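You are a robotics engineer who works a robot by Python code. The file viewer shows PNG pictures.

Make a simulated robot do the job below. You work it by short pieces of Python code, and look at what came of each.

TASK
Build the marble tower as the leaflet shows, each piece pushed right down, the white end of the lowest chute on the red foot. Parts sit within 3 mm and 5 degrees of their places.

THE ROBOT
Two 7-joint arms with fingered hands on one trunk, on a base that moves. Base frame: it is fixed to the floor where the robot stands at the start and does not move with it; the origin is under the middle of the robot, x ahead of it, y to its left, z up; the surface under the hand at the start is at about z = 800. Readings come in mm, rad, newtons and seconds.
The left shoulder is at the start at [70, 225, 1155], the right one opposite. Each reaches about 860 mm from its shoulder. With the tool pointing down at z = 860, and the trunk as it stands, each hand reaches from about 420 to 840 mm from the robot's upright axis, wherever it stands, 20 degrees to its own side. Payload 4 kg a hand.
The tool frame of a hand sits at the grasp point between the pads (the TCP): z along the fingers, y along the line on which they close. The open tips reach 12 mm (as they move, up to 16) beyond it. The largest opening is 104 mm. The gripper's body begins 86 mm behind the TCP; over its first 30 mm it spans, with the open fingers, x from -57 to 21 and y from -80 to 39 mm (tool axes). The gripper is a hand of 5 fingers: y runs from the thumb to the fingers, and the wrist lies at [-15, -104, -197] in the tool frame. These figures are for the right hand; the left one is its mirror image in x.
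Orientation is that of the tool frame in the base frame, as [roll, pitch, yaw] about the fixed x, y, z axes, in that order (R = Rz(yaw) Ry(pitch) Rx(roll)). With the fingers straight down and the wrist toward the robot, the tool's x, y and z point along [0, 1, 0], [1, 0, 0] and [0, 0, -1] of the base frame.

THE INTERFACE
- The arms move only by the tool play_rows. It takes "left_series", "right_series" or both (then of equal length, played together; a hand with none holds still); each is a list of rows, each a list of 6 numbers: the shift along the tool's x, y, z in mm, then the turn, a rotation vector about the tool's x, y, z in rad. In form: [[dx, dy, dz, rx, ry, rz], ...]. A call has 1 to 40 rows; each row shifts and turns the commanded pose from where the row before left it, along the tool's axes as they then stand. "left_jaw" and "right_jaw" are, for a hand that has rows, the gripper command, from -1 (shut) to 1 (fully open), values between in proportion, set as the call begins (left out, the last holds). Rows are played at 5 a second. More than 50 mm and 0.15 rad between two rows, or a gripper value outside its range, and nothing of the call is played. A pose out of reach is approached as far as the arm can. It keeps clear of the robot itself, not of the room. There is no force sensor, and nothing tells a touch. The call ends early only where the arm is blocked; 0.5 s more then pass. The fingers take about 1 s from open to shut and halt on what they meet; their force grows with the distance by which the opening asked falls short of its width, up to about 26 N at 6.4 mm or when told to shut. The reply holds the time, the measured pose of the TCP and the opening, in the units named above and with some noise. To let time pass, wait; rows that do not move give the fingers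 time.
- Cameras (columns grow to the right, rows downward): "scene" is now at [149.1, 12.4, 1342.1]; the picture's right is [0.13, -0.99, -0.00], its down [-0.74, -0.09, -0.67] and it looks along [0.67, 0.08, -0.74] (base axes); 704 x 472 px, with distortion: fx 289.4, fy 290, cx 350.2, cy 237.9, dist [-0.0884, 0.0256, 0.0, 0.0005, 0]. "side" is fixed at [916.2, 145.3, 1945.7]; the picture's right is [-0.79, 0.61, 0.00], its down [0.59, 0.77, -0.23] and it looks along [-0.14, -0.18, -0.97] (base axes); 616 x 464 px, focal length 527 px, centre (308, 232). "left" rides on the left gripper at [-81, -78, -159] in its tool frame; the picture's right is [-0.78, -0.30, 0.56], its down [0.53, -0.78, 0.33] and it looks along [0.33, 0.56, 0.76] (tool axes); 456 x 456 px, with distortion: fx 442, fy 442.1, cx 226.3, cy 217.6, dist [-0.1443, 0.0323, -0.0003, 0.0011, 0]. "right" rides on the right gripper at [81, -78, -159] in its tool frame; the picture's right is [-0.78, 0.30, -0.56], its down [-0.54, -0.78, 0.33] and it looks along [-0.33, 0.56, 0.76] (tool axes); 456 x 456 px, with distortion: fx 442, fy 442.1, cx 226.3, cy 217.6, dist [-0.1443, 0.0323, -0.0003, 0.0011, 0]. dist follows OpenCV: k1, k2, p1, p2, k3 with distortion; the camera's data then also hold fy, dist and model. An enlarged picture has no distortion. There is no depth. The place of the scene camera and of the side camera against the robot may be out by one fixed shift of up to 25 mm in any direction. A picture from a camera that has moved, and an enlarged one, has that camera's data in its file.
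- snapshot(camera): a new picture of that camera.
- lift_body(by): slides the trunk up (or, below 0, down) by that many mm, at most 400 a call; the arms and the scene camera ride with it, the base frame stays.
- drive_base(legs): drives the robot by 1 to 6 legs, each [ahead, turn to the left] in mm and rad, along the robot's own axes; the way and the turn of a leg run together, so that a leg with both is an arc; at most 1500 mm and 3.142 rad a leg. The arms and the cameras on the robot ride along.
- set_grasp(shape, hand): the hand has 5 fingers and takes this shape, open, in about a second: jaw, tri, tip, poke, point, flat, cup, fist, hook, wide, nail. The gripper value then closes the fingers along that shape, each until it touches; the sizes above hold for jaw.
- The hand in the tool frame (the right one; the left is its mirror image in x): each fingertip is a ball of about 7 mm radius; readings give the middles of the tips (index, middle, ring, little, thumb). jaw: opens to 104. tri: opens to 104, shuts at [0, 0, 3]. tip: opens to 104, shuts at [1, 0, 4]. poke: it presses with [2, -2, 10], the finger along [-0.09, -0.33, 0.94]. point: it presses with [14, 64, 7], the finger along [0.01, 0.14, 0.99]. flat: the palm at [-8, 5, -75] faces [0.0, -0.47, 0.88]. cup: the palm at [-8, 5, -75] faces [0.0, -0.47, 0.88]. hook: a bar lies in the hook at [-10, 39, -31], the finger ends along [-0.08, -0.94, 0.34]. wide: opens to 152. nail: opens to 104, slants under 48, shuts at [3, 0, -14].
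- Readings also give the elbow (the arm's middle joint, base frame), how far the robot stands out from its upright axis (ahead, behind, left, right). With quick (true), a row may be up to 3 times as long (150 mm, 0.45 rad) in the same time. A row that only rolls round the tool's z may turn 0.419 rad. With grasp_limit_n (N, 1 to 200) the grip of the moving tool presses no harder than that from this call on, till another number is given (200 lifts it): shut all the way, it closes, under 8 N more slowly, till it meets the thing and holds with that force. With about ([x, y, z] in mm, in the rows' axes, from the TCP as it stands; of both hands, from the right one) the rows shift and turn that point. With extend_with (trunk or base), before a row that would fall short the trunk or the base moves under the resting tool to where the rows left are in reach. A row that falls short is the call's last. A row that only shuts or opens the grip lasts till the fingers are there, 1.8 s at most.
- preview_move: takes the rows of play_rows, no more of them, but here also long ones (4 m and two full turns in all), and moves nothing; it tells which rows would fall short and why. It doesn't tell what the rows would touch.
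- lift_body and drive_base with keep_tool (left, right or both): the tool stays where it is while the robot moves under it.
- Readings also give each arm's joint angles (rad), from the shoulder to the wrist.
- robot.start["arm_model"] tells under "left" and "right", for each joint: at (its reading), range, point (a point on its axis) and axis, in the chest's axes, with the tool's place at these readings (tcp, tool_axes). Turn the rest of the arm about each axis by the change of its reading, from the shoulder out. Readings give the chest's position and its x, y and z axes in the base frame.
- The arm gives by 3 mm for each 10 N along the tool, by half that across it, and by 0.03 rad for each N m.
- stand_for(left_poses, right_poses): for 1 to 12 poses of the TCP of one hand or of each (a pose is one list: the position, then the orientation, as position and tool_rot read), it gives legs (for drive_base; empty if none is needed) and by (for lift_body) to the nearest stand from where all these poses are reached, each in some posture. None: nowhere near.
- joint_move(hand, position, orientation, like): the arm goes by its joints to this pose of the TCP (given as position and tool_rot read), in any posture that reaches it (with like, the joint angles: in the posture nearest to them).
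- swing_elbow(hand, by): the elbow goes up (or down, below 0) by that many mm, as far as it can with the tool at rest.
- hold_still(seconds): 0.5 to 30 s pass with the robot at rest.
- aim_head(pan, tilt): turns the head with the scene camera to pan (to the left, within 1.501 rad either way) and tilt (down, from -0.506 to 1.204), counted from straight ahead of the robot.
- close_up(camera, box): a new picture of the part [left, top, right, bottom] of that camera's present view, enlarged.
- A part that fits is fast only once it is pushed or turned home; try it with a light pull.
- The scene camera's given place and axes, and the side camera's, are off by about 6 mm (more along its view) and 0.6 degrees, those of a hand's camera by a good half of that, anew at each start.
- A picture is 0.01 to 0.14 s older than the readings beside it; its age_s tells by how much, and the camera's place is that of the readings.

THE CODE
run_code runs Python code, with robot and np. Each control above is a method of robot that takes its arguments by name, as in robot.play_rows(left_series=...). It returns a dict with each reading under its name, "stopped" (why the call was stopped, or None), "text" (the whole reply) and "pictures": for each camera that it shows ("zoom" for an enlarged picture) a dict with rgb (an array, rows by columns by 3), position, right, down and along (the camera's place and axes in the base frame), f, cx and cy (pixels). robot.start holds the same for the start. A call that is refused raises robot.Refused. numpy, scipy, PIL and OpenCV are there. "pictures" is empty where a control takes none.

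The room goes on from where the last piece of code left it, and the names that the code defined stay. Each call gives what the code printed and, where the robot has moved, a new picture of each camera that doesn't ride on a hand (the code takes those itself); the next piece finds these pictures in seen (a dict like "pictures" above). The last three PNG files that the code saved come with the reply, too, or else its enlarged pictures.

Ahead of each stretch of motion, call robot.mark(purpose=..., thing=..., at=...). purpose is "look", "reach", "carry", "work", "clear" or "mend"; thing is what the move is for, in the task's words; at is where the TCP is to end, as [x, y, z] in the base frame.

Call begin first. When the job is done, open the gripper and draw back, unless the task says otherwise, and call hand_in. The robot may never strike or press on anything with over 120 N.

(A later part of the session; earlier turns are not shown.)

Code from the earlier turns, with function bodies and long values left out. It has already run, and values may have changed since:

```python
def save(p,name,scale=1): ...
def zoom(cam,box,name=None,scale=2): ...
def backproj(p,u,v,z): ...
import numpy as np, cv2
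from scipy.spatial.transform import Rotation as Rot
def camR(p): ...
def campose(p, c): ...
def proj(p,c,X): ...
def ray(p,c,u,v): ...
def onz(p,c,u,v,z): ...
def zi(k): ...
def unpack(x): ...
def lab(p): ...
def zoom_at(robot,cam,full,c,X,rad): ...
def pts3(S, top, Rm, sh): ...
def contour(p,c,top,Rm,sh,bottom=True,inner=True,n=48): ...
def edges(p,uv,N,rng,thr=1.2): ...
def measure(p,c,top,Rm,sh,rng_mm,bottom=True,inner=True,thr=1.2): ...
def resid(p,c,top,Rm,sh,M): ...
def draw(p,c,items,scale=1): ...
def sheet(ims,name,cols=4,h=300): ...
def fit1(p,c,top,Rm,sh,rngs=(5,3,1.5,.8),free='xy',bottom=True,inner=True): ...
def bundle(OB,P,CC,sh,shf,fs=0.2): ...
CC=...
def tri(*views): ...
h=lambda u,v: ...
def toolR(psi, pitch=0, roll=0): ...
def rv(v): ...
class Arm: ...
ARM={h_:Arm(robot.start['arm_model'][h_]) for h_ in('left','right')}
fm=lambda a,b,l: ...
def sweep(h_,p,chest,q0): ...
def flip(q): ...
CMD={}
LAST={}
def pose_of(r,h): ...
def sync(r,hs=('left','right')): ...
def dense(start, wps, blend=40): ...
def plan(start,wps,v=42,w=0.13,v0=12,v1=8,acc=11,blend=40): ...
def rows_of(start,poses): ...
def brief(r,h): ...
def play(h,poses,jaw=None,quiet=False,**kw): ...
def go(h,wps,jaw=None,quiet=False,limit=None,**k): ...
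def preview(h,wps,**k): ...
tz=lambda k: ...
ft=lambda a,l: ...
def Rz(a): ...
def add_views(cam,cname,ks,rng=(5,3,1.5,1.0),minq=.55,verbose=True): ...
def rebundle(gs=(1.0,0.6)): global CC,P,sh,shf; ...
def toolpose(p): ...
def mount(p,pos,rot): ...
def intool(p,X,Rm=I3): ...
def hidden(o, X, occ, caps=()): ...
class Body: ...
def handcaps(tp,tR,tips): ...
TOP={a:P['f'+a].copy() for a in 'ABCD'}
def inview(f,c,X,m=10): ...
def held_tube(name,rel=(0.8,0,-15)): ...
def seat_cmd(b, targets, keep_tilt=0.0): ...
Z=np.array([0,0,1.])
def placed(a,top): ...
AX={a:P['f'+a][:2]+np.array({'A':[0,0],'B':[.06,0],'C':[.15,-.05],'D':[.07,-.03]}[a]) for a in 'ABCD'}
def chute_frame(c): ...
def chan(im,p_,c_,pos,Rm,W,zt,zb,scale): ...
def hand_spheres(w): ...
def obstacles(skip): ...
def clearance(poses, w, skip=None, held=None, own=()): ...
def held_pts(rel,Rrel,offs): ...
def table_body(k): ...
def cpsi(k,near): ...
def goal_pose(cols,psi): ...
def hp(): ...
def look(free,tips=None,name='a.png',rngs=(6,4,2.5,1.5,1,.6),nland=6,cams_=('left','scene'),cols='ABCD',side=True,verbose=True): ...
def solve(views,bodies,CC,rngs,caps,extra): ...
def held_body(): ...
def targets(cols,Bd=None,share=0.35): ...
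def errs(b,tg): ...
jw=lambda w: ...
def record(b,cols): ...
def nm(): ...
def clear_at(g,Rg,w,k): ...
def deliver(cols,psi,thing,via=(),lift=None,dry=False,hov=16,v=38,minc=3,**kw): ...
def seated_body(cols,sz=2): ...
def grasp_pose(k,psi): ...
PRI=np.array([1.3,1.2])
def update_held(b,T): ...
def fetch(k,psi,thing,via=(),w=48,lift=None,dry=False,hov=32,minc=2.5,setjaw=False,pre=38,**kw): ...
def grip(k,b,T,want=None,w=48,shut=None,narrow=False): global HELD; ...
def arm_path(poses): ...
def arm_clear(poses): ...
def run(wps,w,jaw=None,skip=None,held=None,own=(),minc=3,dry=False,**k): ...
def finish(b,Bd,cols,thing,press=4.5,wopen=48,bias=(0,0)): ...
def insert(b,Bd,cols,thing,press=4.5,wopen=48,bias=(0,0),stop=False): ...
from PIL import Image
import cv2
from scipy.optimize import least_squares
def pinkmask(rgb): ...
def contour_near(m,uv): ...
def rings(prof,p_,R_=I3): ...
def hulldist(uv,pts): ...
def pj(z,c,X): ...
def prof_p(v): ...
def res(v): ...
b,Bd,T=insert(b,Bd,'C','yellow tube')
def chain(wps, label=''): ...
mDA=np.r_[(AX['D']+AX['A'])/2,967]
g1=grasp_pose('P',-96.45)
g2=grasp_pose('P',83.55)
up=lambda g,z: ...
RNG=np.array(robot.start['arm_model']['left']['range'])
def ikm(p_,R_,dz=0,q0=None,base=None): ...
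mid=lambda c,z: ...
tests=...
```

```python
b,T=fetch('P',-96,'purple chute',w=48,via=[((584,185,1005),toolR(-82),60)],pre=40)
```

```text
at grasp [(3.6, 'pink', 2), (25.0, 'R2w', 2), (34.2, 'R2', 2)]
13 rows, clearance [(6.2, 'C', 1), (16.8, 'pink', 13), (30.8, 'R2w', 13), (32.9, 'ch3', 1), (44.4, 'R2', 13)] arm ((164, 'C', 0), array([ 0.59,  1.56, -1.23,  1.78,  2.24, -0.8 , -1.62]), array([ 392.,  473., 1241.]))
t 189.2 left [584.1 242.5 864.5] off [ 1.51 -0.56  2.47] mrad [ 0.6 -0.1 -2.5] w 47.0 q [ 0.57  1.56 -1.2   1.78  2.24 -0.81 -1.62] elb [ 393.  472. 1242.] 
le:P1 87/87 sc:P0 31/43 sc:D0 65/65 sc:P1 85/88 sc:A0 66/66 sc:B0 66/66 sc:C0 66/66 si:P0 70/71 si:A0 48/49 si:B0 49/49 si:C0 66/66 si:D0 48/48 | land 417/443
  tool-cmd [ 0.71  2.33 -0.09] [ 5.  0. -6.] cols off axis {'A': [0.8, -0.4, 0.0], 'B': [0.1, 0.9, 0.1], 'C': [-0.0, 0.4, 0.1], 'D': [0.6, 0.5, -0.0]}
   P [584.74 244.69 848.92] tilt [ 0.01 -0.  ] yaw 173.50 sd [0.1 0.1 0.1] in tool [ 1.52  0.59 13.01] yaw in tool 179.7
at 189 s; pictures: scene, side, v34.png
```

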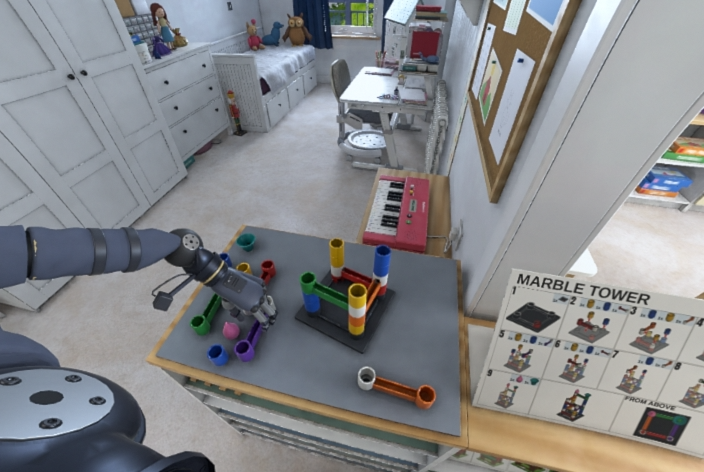

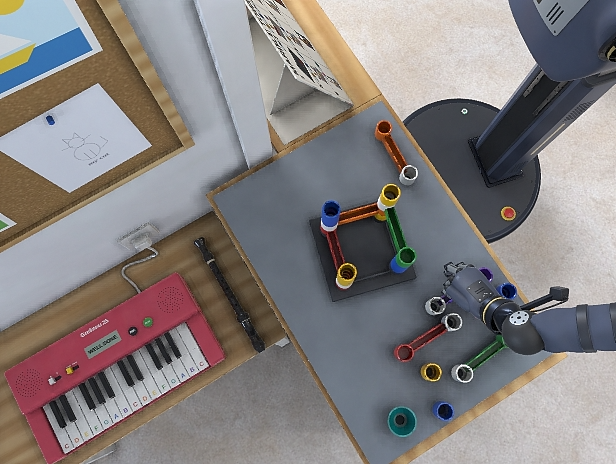

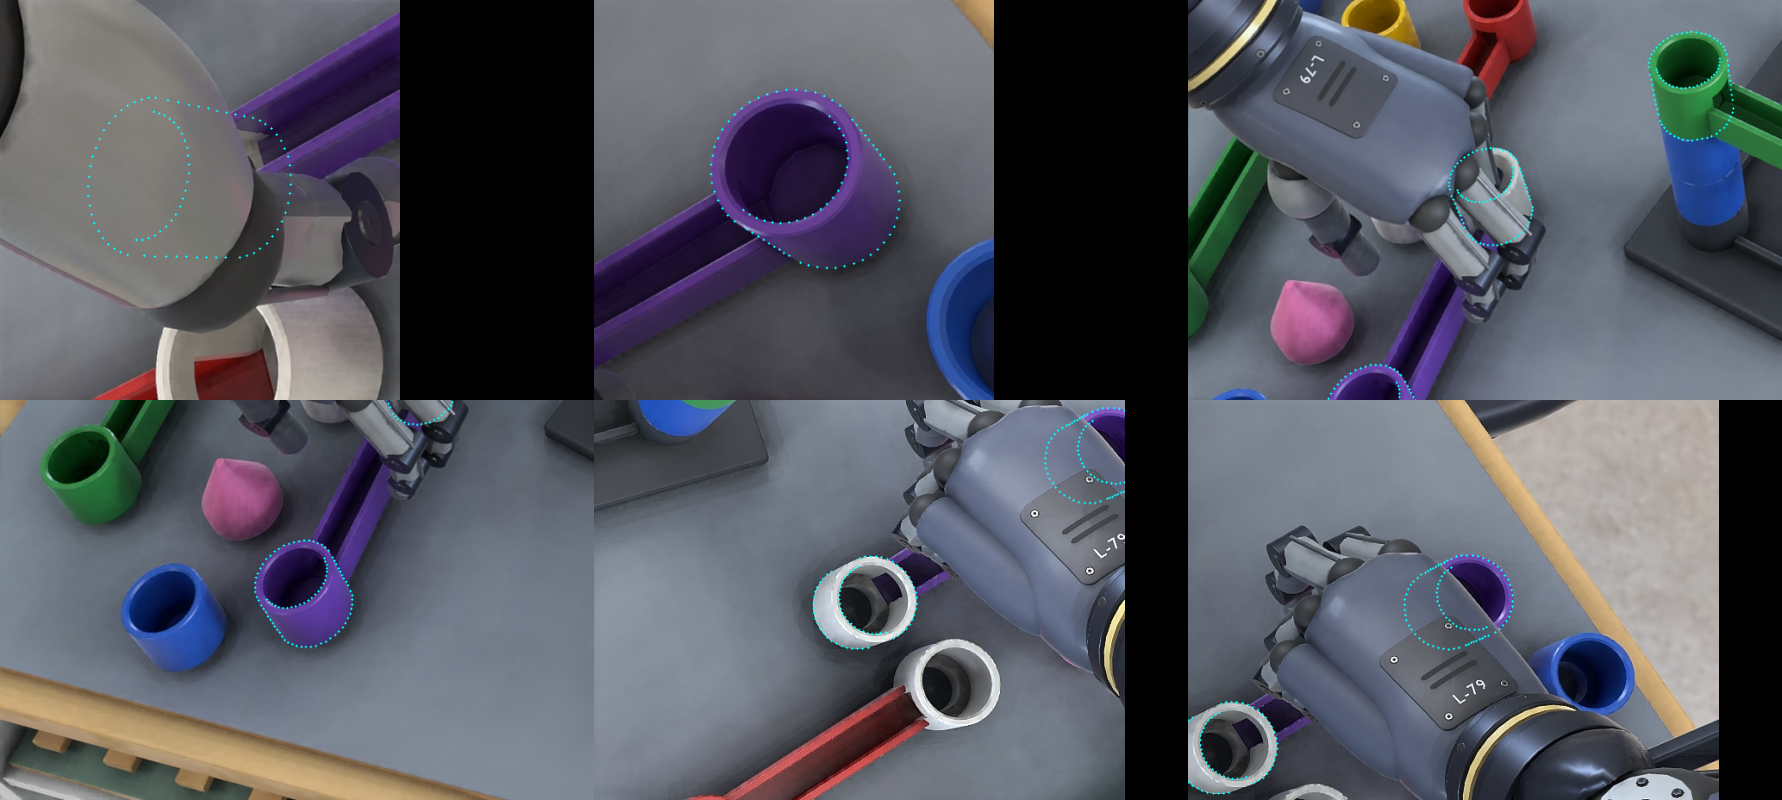

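```python
TOP['B'][:2]=AX['B']+[0.1,0.9]; TOP['C'][:2]=AX['C']+[0,0.4]; TOP['D'][:2]=AX['D']+[0.6,0.5]
r=grip('P',b,T,w=34,narrow=True,want=(0,0,-22))
viaP=[((625,240,1010),toolR(-62),50),((690,190,1036),toolR(5),50)]
deliver('DA',None,'purple chute',lift=915,via=viaP,v=34,dry=True)
```

```text
grip clearance [(8.6, 'pink', 3), (24.8, 'R2w', 3), (34.1, 'R2', 3)]
t 191.5 left [587.3 243.4 827.8] off [3.56 0.48 0.78] mrad [ 0.6 -0.1 -7.4] w 15.4 q [ 0.54  1.49 -1.22  1.69  2.24 -0.78 -1.68] elb [ 404.  468. 1222.] 
  tips [[-9.9, 14.0, 3.0], [9.0, 13.7, 3.0], [-0.7, -13.5, 2.0]]
28 rows, clearance [(10.0, 'held:A', 28), (10.0, 'held:D', 28), (13.9, 'held:R2w', 1), (18.0, 'pink', 1), (20.6, 'held:R2', 1)] arm ((119, 'C', 27), array([ 0.78,  0.6 , -0.71,  1.81,  0.33, -2.35,  1.96]), array([ 519.,  264., 1067.]))
at 191 s; pictures: scene, side
```

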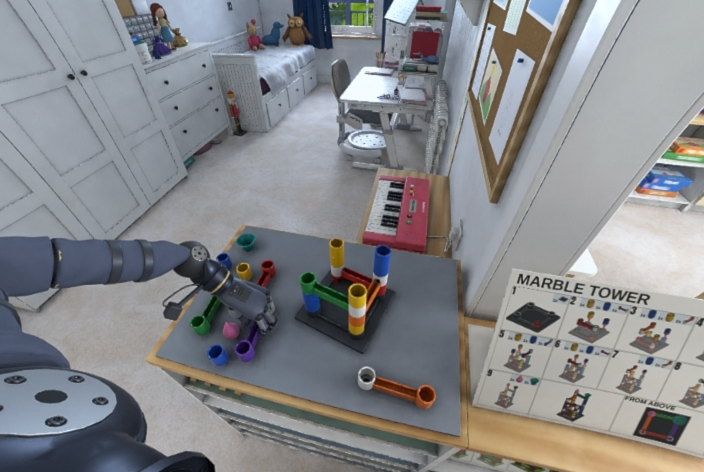

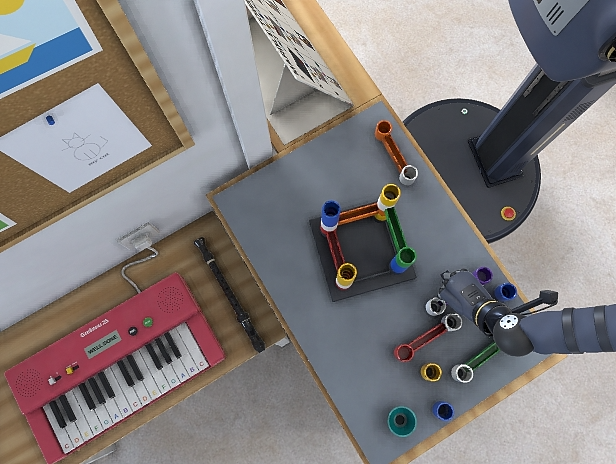

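```python
viaP=[((625,240,1010),toolR(-62),50),((695,195,1040),toolR(15),50),((708,125,1038),toolR(64),25)]
b,Bd=deliver('DA',None,'purple chute',lift=915,via=viaP,v=34)
```

```text
28 rows, clearance [(10.0, 'held:A', 28), (10.0, 'held:D', 28), (13.9, 'held:R2w', 1), (18.0, 'pink', 1), (20.6, 'held:R2', 1)] arm ((120, 'C', 27), array([ 0.79,  0.61, -0.72,  1.81,  0.35, -2.34,  1.97]), array([ 520.,  265., 1069.]))
t 197.7 left [708.9  97.5 982.8] off [ 2.1  -2.04 -0.23] mrad [ 2.5 -3.3 -4. ] w 15.8 q [ 1.58  0.81 -1.82  1.8   1.15 -1.87  2.52] elb [ 570.  298. 1254.] 
le:P1 88/89 le:A0 30/32 sc:P0 79/83 sc:A0 22/23 sc:D0 49/49 sc:P1 8/9 sc:B0 66/66 sc:C0 66/66 si:P1 66/70 si:B0 24/25 | land 738/772
  tool-cmd [ 4.57  0.17 -2.16] [ 2. -4. -5.] cols off axis {'A': [0.8, -0.4, 0.0], 'B': [0.2, 0.9, 0.1], 'C': [0.3, 0.5, 0.0], 'D': [0.6, 0.4, -0.0]}
   P [ 712.65   99.72 1003.99] tilt [0.1  0.55] yaw -22.42 sd [0.1 0.1 0.2] in tool [ -1.26   0.56 -23.12] yaw in tool -179.4
[[ 4.61 -1.06 17.85]
 [ 3.86 -1.67 18.06]]
at 198 s; pictures: scene, side, v35.png
```

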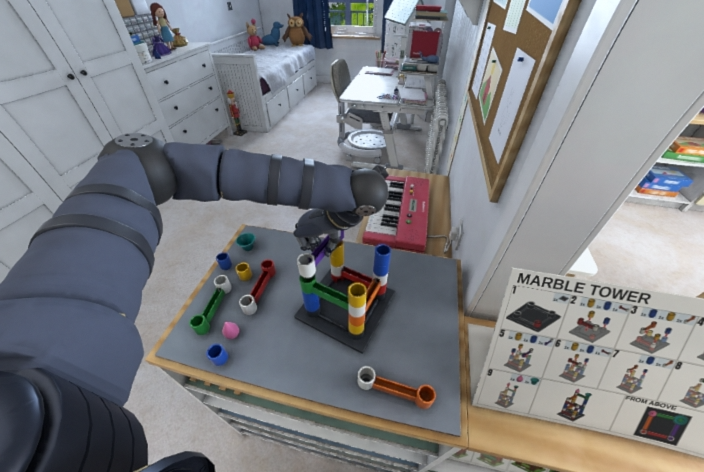

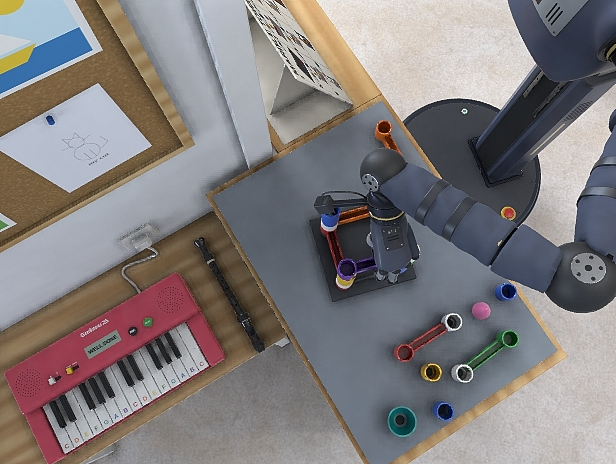

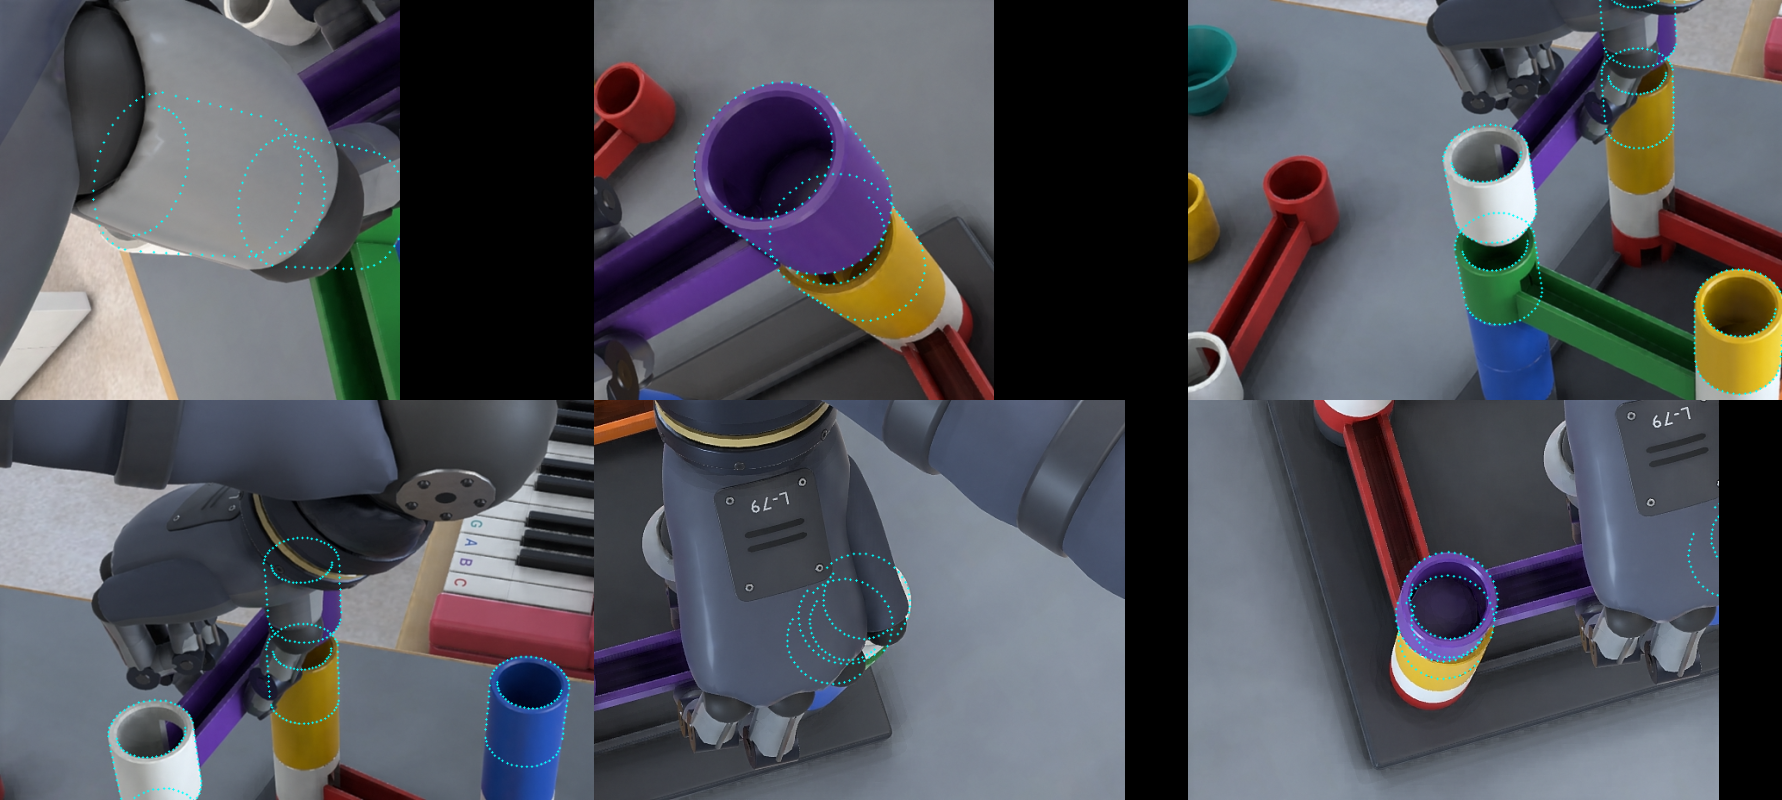

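```python
HELD['off'][:2]=PRI+0.45*(HELD['off'][:2]-PRI)
b,Bd=insert(b,Bd,'DA','purple chute',stop=True)
```

```text
le:P1 88/89 le:A0 16/17 sc:P0 86/88 sc:A0 9/9 sc:D0 27/28 sc:B0 66/66 sc:C0 66/66 si:P1 65/70 si:B0 13/17 | land 736/784
  tool-cmd [ 3.1   1.37 -1.53] [ 1. -1. -4.] cols off axis {'A': [0.2, 0.1, -0.0], 'B': [0.5, 0.7, 0.1], 'C': [0.3, 0.4, 0.0], 'D': [0.5, 0.4, -0.0]}
   P [708.13 101.61 990.58] tilt [0.03 0.31] yaw -22.18 sd [0.1 0.1 0.3] in tool [ -1.53   0.65 -23.15] yaw in tool -179.2
  in socket [[0.07, 0.75, 4.47], [-0.3, 0.45, 4.64]]
at 199 s; pictures: scene, side, v36.png
```

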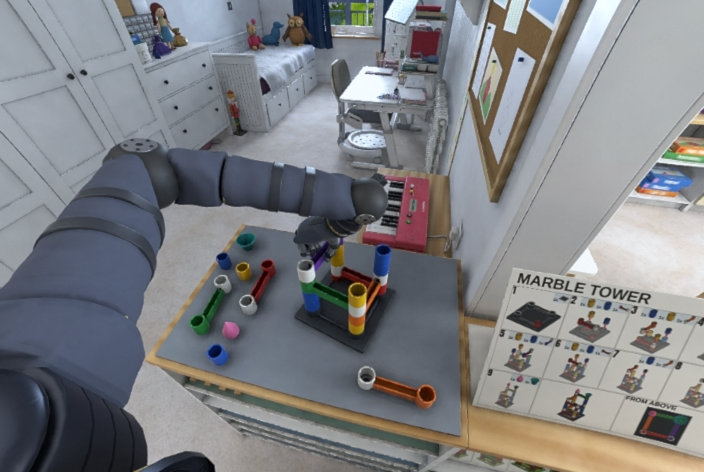

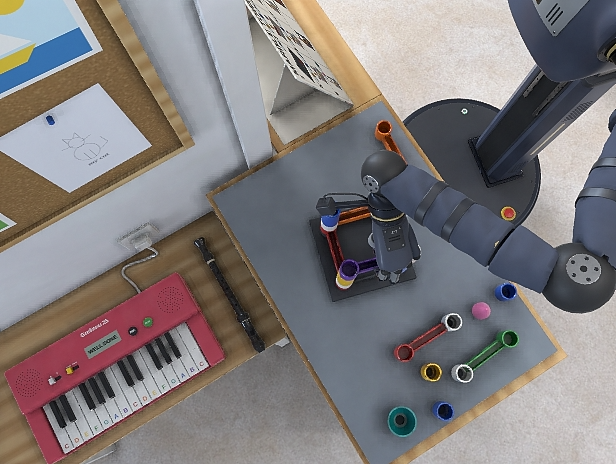

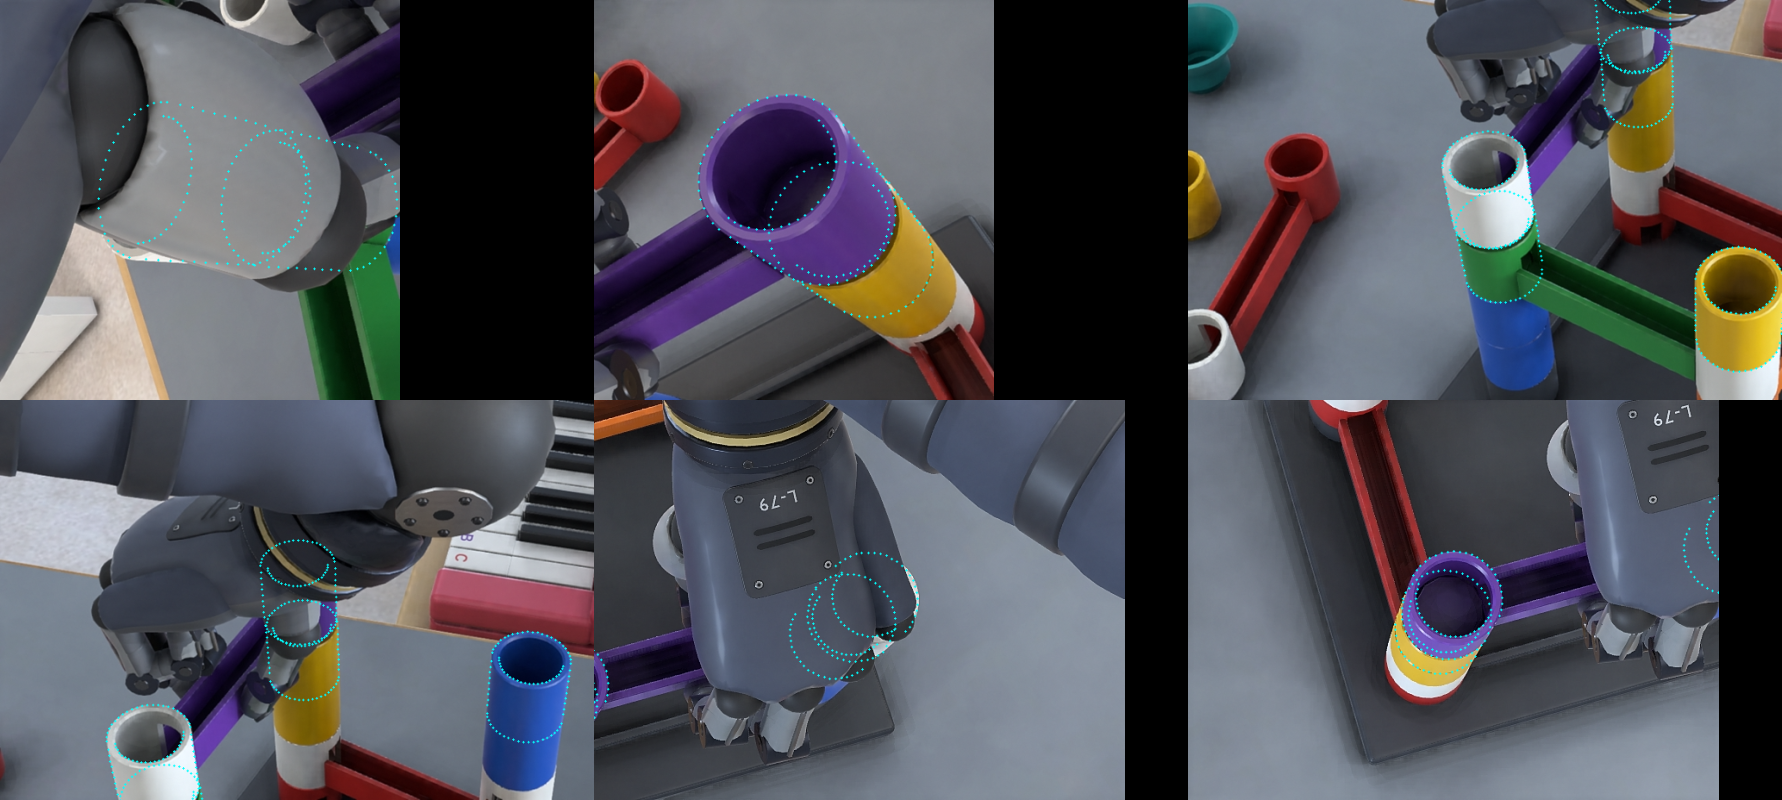

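```python
HELD['off'][:2]=PRI+0.4*(HELD['off'][:2]-PRI)
b,Bd,T=finish(b,Bd,'DA','purple chute',wopen=44)
for psi in(83.7,): print(clear_at(*grasp_pose('R2',cpsi('R2',psi)),36,'R2'))
fetch('R2',84,'red chute',w=44,via=[((700,235,1020),toolR(80),50)],dry=True)
```

```text
t 199.7 left [705.4 100.2 963.6] off [1.5  0.32 3.7 ] mrad [ 0.4 -4.5 -5.6] w 15.8 q [ 1.54  0.8  -1.83  1.79  1.13 -1.86  2.55] elb [ 569.  293. 1244.] 
le:P1 88/89 le:A0 13/15 sc:P0 86/87 sc:D0 13/15 sc:B0 66/66 sc:C0 66/66 si:P1 65/71 si:B0 10/14 | land 750/806
  tool-cmd [ 3.05  1.25 -1.09] [ 0. -1. -8.] cols off axis {'A': [0.3, 0.0, -0.0], 'B': [0.6, 0.7, 0.1], 'C': [0.3, 0.4, 0.0], 'D': [0.7, 0.4, -0.0]}
   P [708.4  101.21 985.89] tilt [-0.11 -0.02] yaw -21.63 sd [0.1 0.1 0.3] in tool [ -1.29   0.89 -27.07] yaw in tool -179.8
  RESULT off axis [[0.4, 0.16, -0.24], [0.33, 0.82, -0.05]]
[(9.4, 'Y4', 2), (10.1, 'D', 2), (27.1, 'ch4', 2)]
at grasp [(7.0, 'Y4', 2), (10.1, 'D', 2), (27.1, 'ch4', 2)]
12 rows, clearance [(9.6, 'ch4', 1), (16.1, 'D', 1), (18.7, 'Y4', 12), (36.6, 'A', 1), (41.7, 'G2w', 12)] arm ((33, 'D', 11), array([ 1.39,  1.13, -1.95,  1.7 ,  1.01, -1.57,  2.55]), array([ 509.,  386., 1217.]))
at 201 s; pictures: scene, side, v37.png
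```

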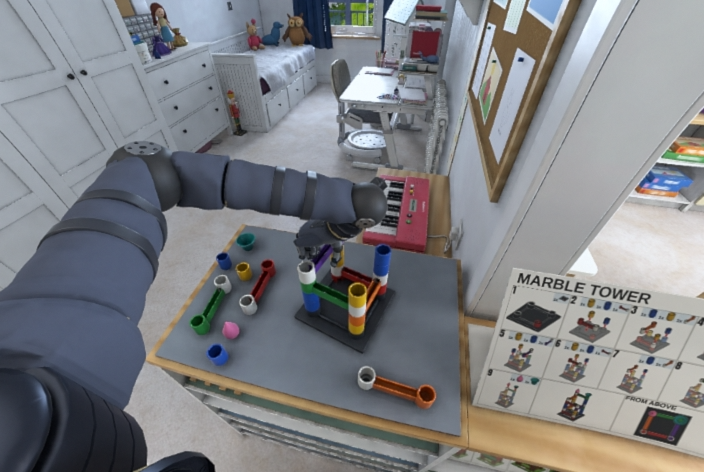

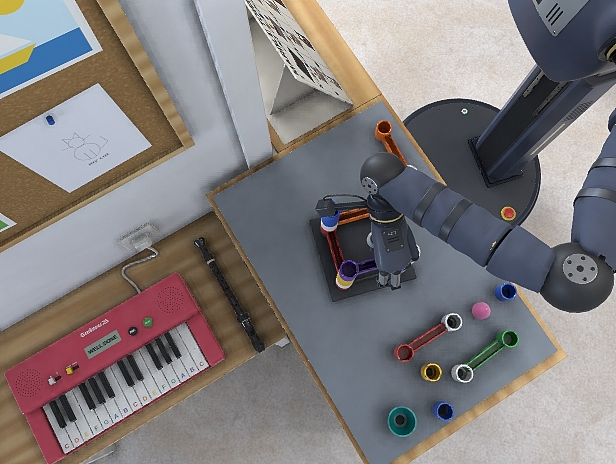

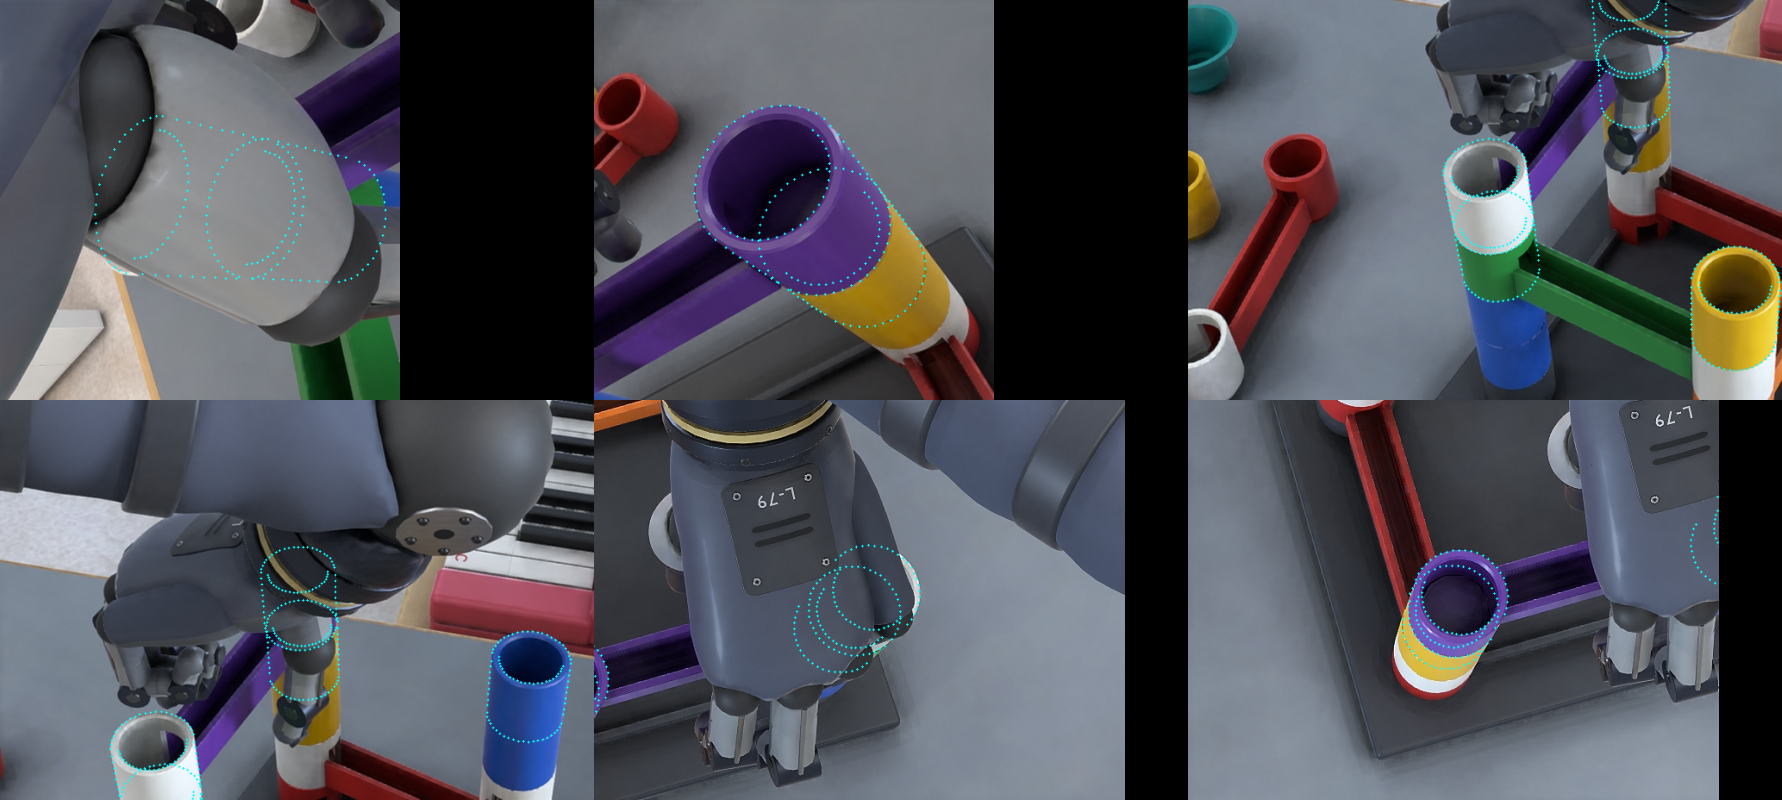

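```python
b,T=fetch('R2',84,'red chute',w=44,via=[((699,268,1015),toolR(82),45)])
def overlay_hand(cam,X,rad,name,w=44):
    F=robot.snapshot(camera=cam)['pictures'][cam]; z=zoom_at(robot,cam,F,CC[cam],np.array(X,float),rad); im=cv2.resize(z['rgb'],None,fx=1.5,fy=1.5,interpolation=cv2.INTER_CUBIC)
    S=hand_spheres(w); Xw=T[0]+S[:,:3]@T[1].T; uv,d=proj(z,CC[cam],Xw)
    for u,dd,r in list(zip(uv,d,S[:,3]))[-8:]: cv2.circle(im,(int(u[0]*1.5),int(u[1]*1.5)),int(r*z['f']/dd*1.5),(0,255,255),1)
    return im
wr=T[0]+T[1]@[15,-104,-197]
a=overlay_hand('scene',wr-[0,0,40],110,None); c=overlay_hand('side',wr-[0,0,40],110,None); h=min(a.shape[0],c.shape[0])
Image.fromarray(np.hstack([a[:h],c[:h]])).save('wr1.png'); print(wr)
```

```text
at grasp [(7.0, 'Y4', 2), (10.1, 'D', 2), (27.1, 'ch4', 2)]
12 rows, clearance [(9.6, 'ch4', 1), (16.4, 'D', 1), (18.7, 'Y4', 12), (36.6, 'A', 1), (41.7, 'G2w', 12)] arm ((33, 'D', 11), array([ 1.39,  1.12, -1.95,  1.7 ,  1.01, -1.57,  2.55]), array([ 509.,  386., 1218.]))
t 204.3 left [700.9 277.1 864.7] off [1.68 0.05 2.67] mrad [-0.6  0.1 -1.9] w 44.2 q [ 1.48  1.1  -2.06  1.7   1.04 -1.54  2.57] elb [ 515.  382. 1229.] 
le:R21 87/88 sc:R20 80/88 sc:R21 19/21 sc:D0 65/66 sc:A0 66/66 sc:B0 66/66 sc:C0 66/66 si:R21 68/70 si:A0 47/47 si:B0 49/49 si:C0 66/66 si:D0 38/38 | land 767/795
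  tool-cmd [ 3.23  2.32 -0.79] [-1.  0. -2.] cols off axis {'A': [0.4, 0.7, -0.0], 'B': [0.2, 0.9, 0.1], 'C': [0.0, 0.5, 0.2], 'D': [-0.0, 0.1, 0.0]}
   R2 [699.83 278.02 848.93] tilt [-0.03  0.01] yaw -6.30 sd [0.1 0.1 0.1] in tool [ 2.45 -1.61 12.32] yaw in tool 180.0
[ 676.14  177.82 1058.34]
at 204 s; pictures: scene, side, v38.png, wr1.png
```

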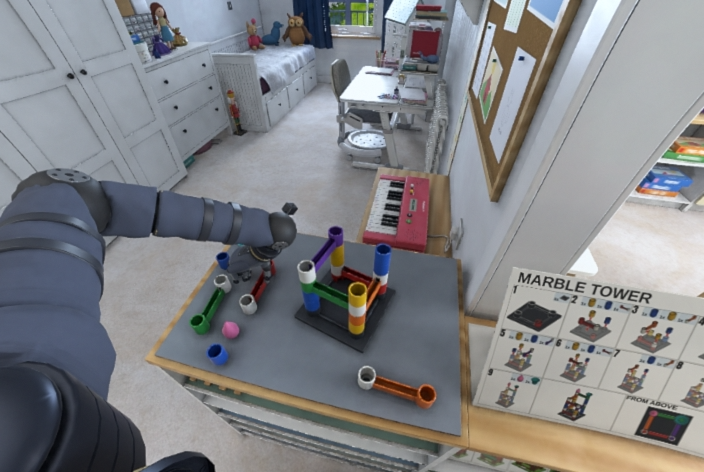

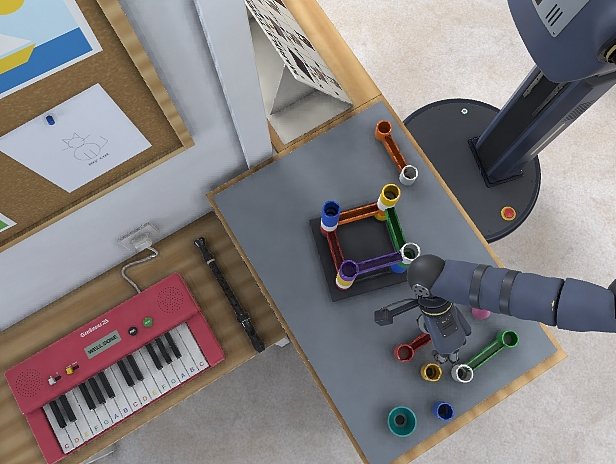

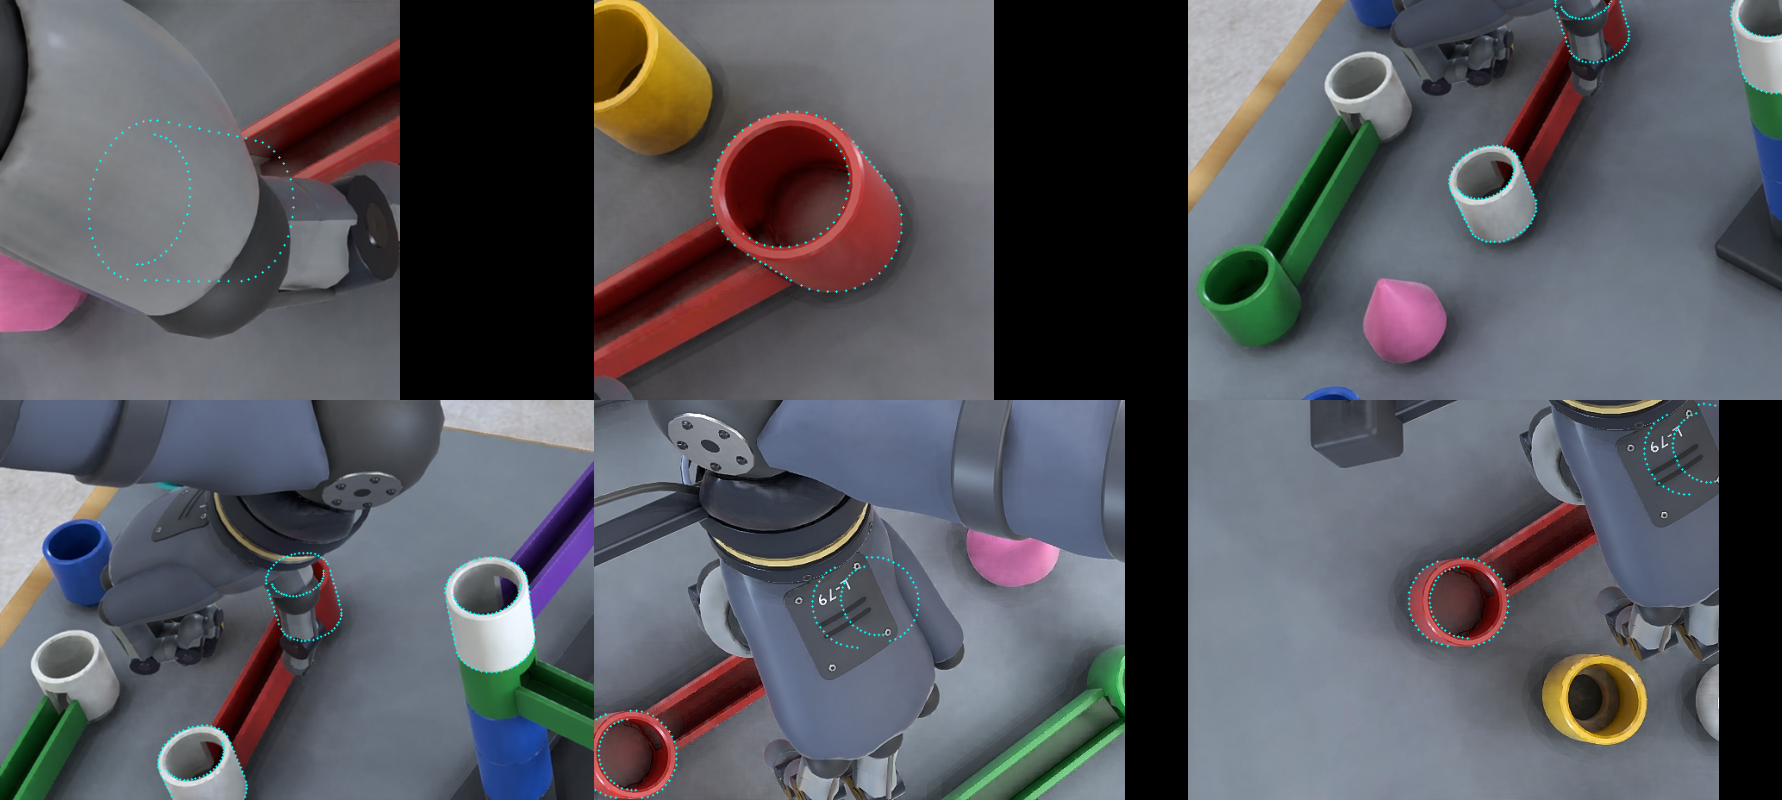

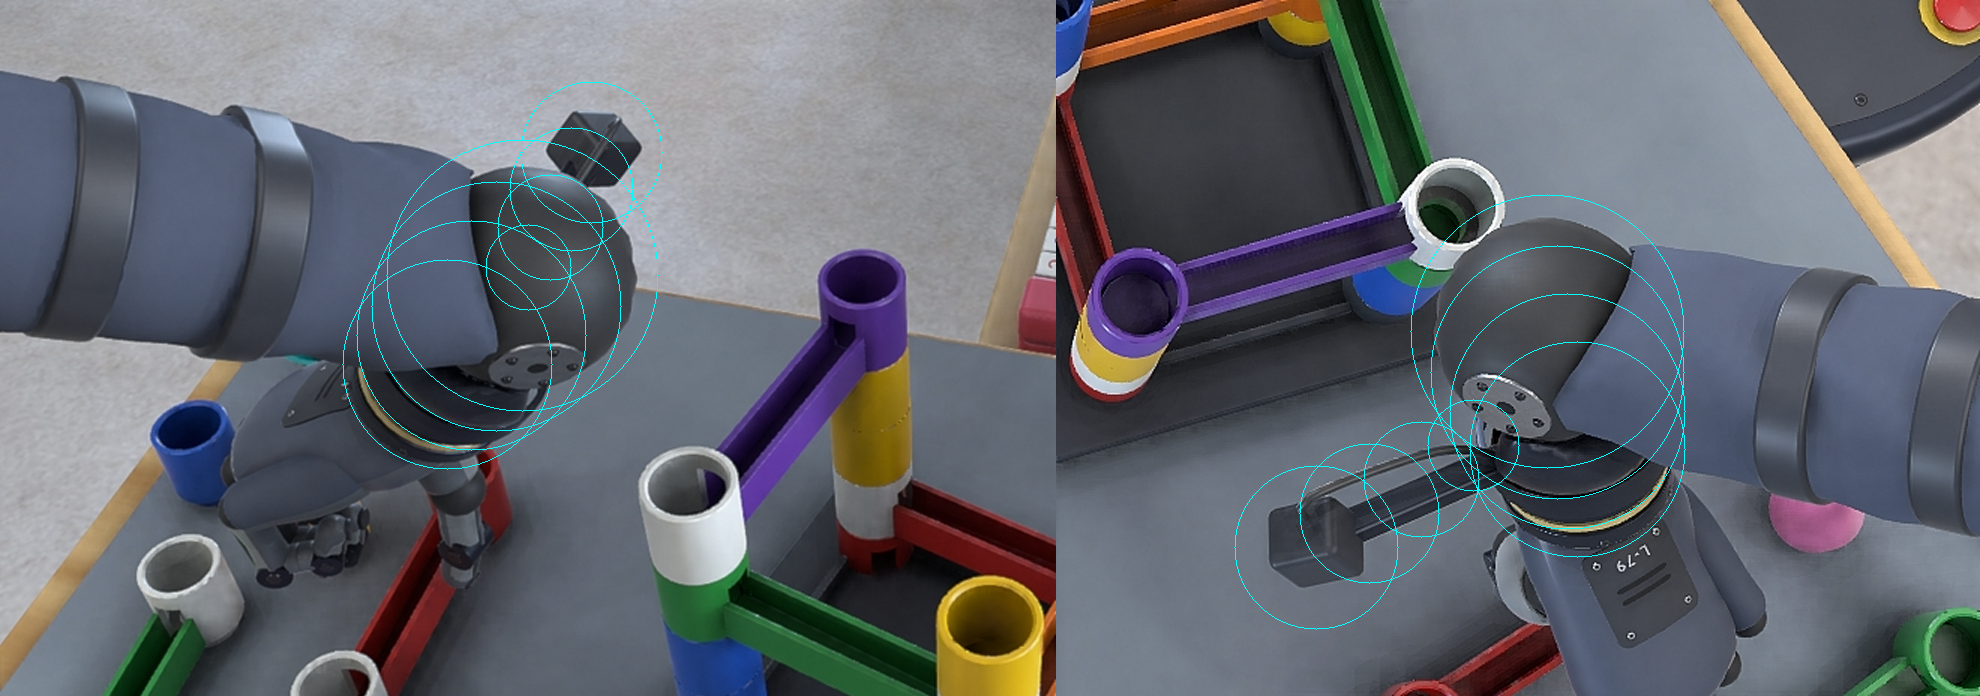

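```python
for a in 'ABCD': pass
TOP['A'][:2]=AX['A']+[0.4,0.7]; TOP['D'][:2]=AX['D']+[0,0.1]; TOP['B'][:2]=AX['B']+[0.2,0.9]; TOP['C'][:2]=AX['C']+[0,0.5]
r=grip('R2',b,T,w=34,narrow=True,want=(0,0,-22))
viaR=[((722,262,1020),toolR(48),50),((745,150,1056),toolR(-5),50)]
deliver('AB',None,'red chute',lift=915,via=viaR,v=34,dry=True)
```

```text
grip clearance [(7.6, 'D', 3), (11.3, 'Y4', 3), (24.4, 'ch4', 3)]
t 206.6 left [699.  276.5 826.9] off [ 1.43  0.24 -0.82] mrad [-0.6  0.1 -2.5] w 16.9 q [ 1.39  1.06 -2.06  1.63  1.02 -1.47  2.61] elb [ 523.  370. 1210.] 
  tips [[-7.8, 15.6, 2.3], [8.9, 14.8, 3.5], [-0.5, -13.2, 2.7]]
21 rows, clearance [(10.0, 'held:A', 21), (10.0, 'held:B', 21), (12.0, 'D', 1), (18.6, 'Y4', 1), (25.5, 'held:ch4', 21)] arm ((17, 'D', 0), array([ 1.77,  1.  , -1.93,  1.93,  1.02, -0.99,  1.11]), array([ 535.,  355., 1282.]))
at 207 s; pictures: scene, side
```

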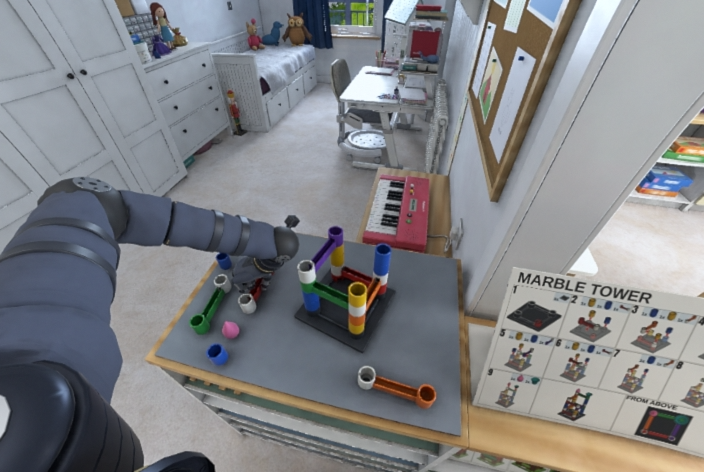

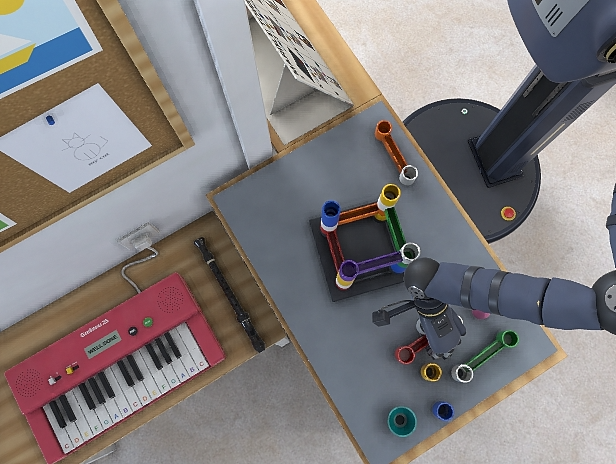

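```python
def run(wps,w,jaw=None,skip=None,held=None,own=(),minc=3,dry=False,mina=20,**k):
    poses=plan(CMD['left'],wps,**k); cl=clearance(poses,w,skip,held,own); ac=arm_clear(poses); print(len(poses),'rows, clearance',cl,'arm',ac)
    rows=rows_of(CMD['left'],poses); t=robot.preview_move(left_series=rows[:40])['text'].split('\n')[0]
    if 'every row' not in t: print(t)
    if dry: return
    assert cl[0][0]>=minc and 'every row' in t and ac[0][0]>mina
    return play('left',poses,jaw)
b,Bd=deliver('AB',None,'red chute',lift=915,via=viaR,v=34,mina=12)
```

```text
21 rows, clearance [(10.0, 'held:A', 21), (10.0, 'held:B', 21), (12.0, 'D', 1), (18.6, 'Y4', 1), (25.5, 'held:ch4', 21)] arm ((17, 'D', 0), array([ 1.77,  1.  , -1.93,  1.93,  1.02, -0.99,  1.11]), array([ 535.,  355., 1282.]))
t 211.2 left [ 740.9   22.9 1016.6] off [ 0.64  1.79 -2.43] mrad [-1.  -1.3 -1.1] w 16.2 q [ 1.77  1.   -1.94  1.93  1.01 -0.98  1.11] elb [ 533.  353. 1286.] 
le:R21 88/88 le:B0 45/45 sc:R20 31/56 sc:A0 45/47 sc:R21 68/84 sc:B0 47/50 sc:C0 66/66 sc:D0 65/66 si:R20 44/62 si:R21 34/34 si:C0 10/15 si:D0 48/48 | land 521/542
  tool-cmd [ 2.08  1.61 -3.41] [-0. -3. -0.] cols off axis {'A': [0.6, 0.8, 0.0], 'B': [0.5, 1.0, -0.0], 'C': [0.2, 0.5, 0.1], 'D': [0.0, 0.1, 0.1]}
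   R2 [ 744.82   23.02 1040.77] tilt [ 0.95 -1.47] yaw -110.64 sd [0.1 0.1 0.2] in tool [  1.22   2.26 -25.15] yaw in tool 178.9
[[ 1.21  1.65 19.85]
 [ 3.76  0.99 17.71]]
at 211 s; pictures: scene, side, v39.png
```

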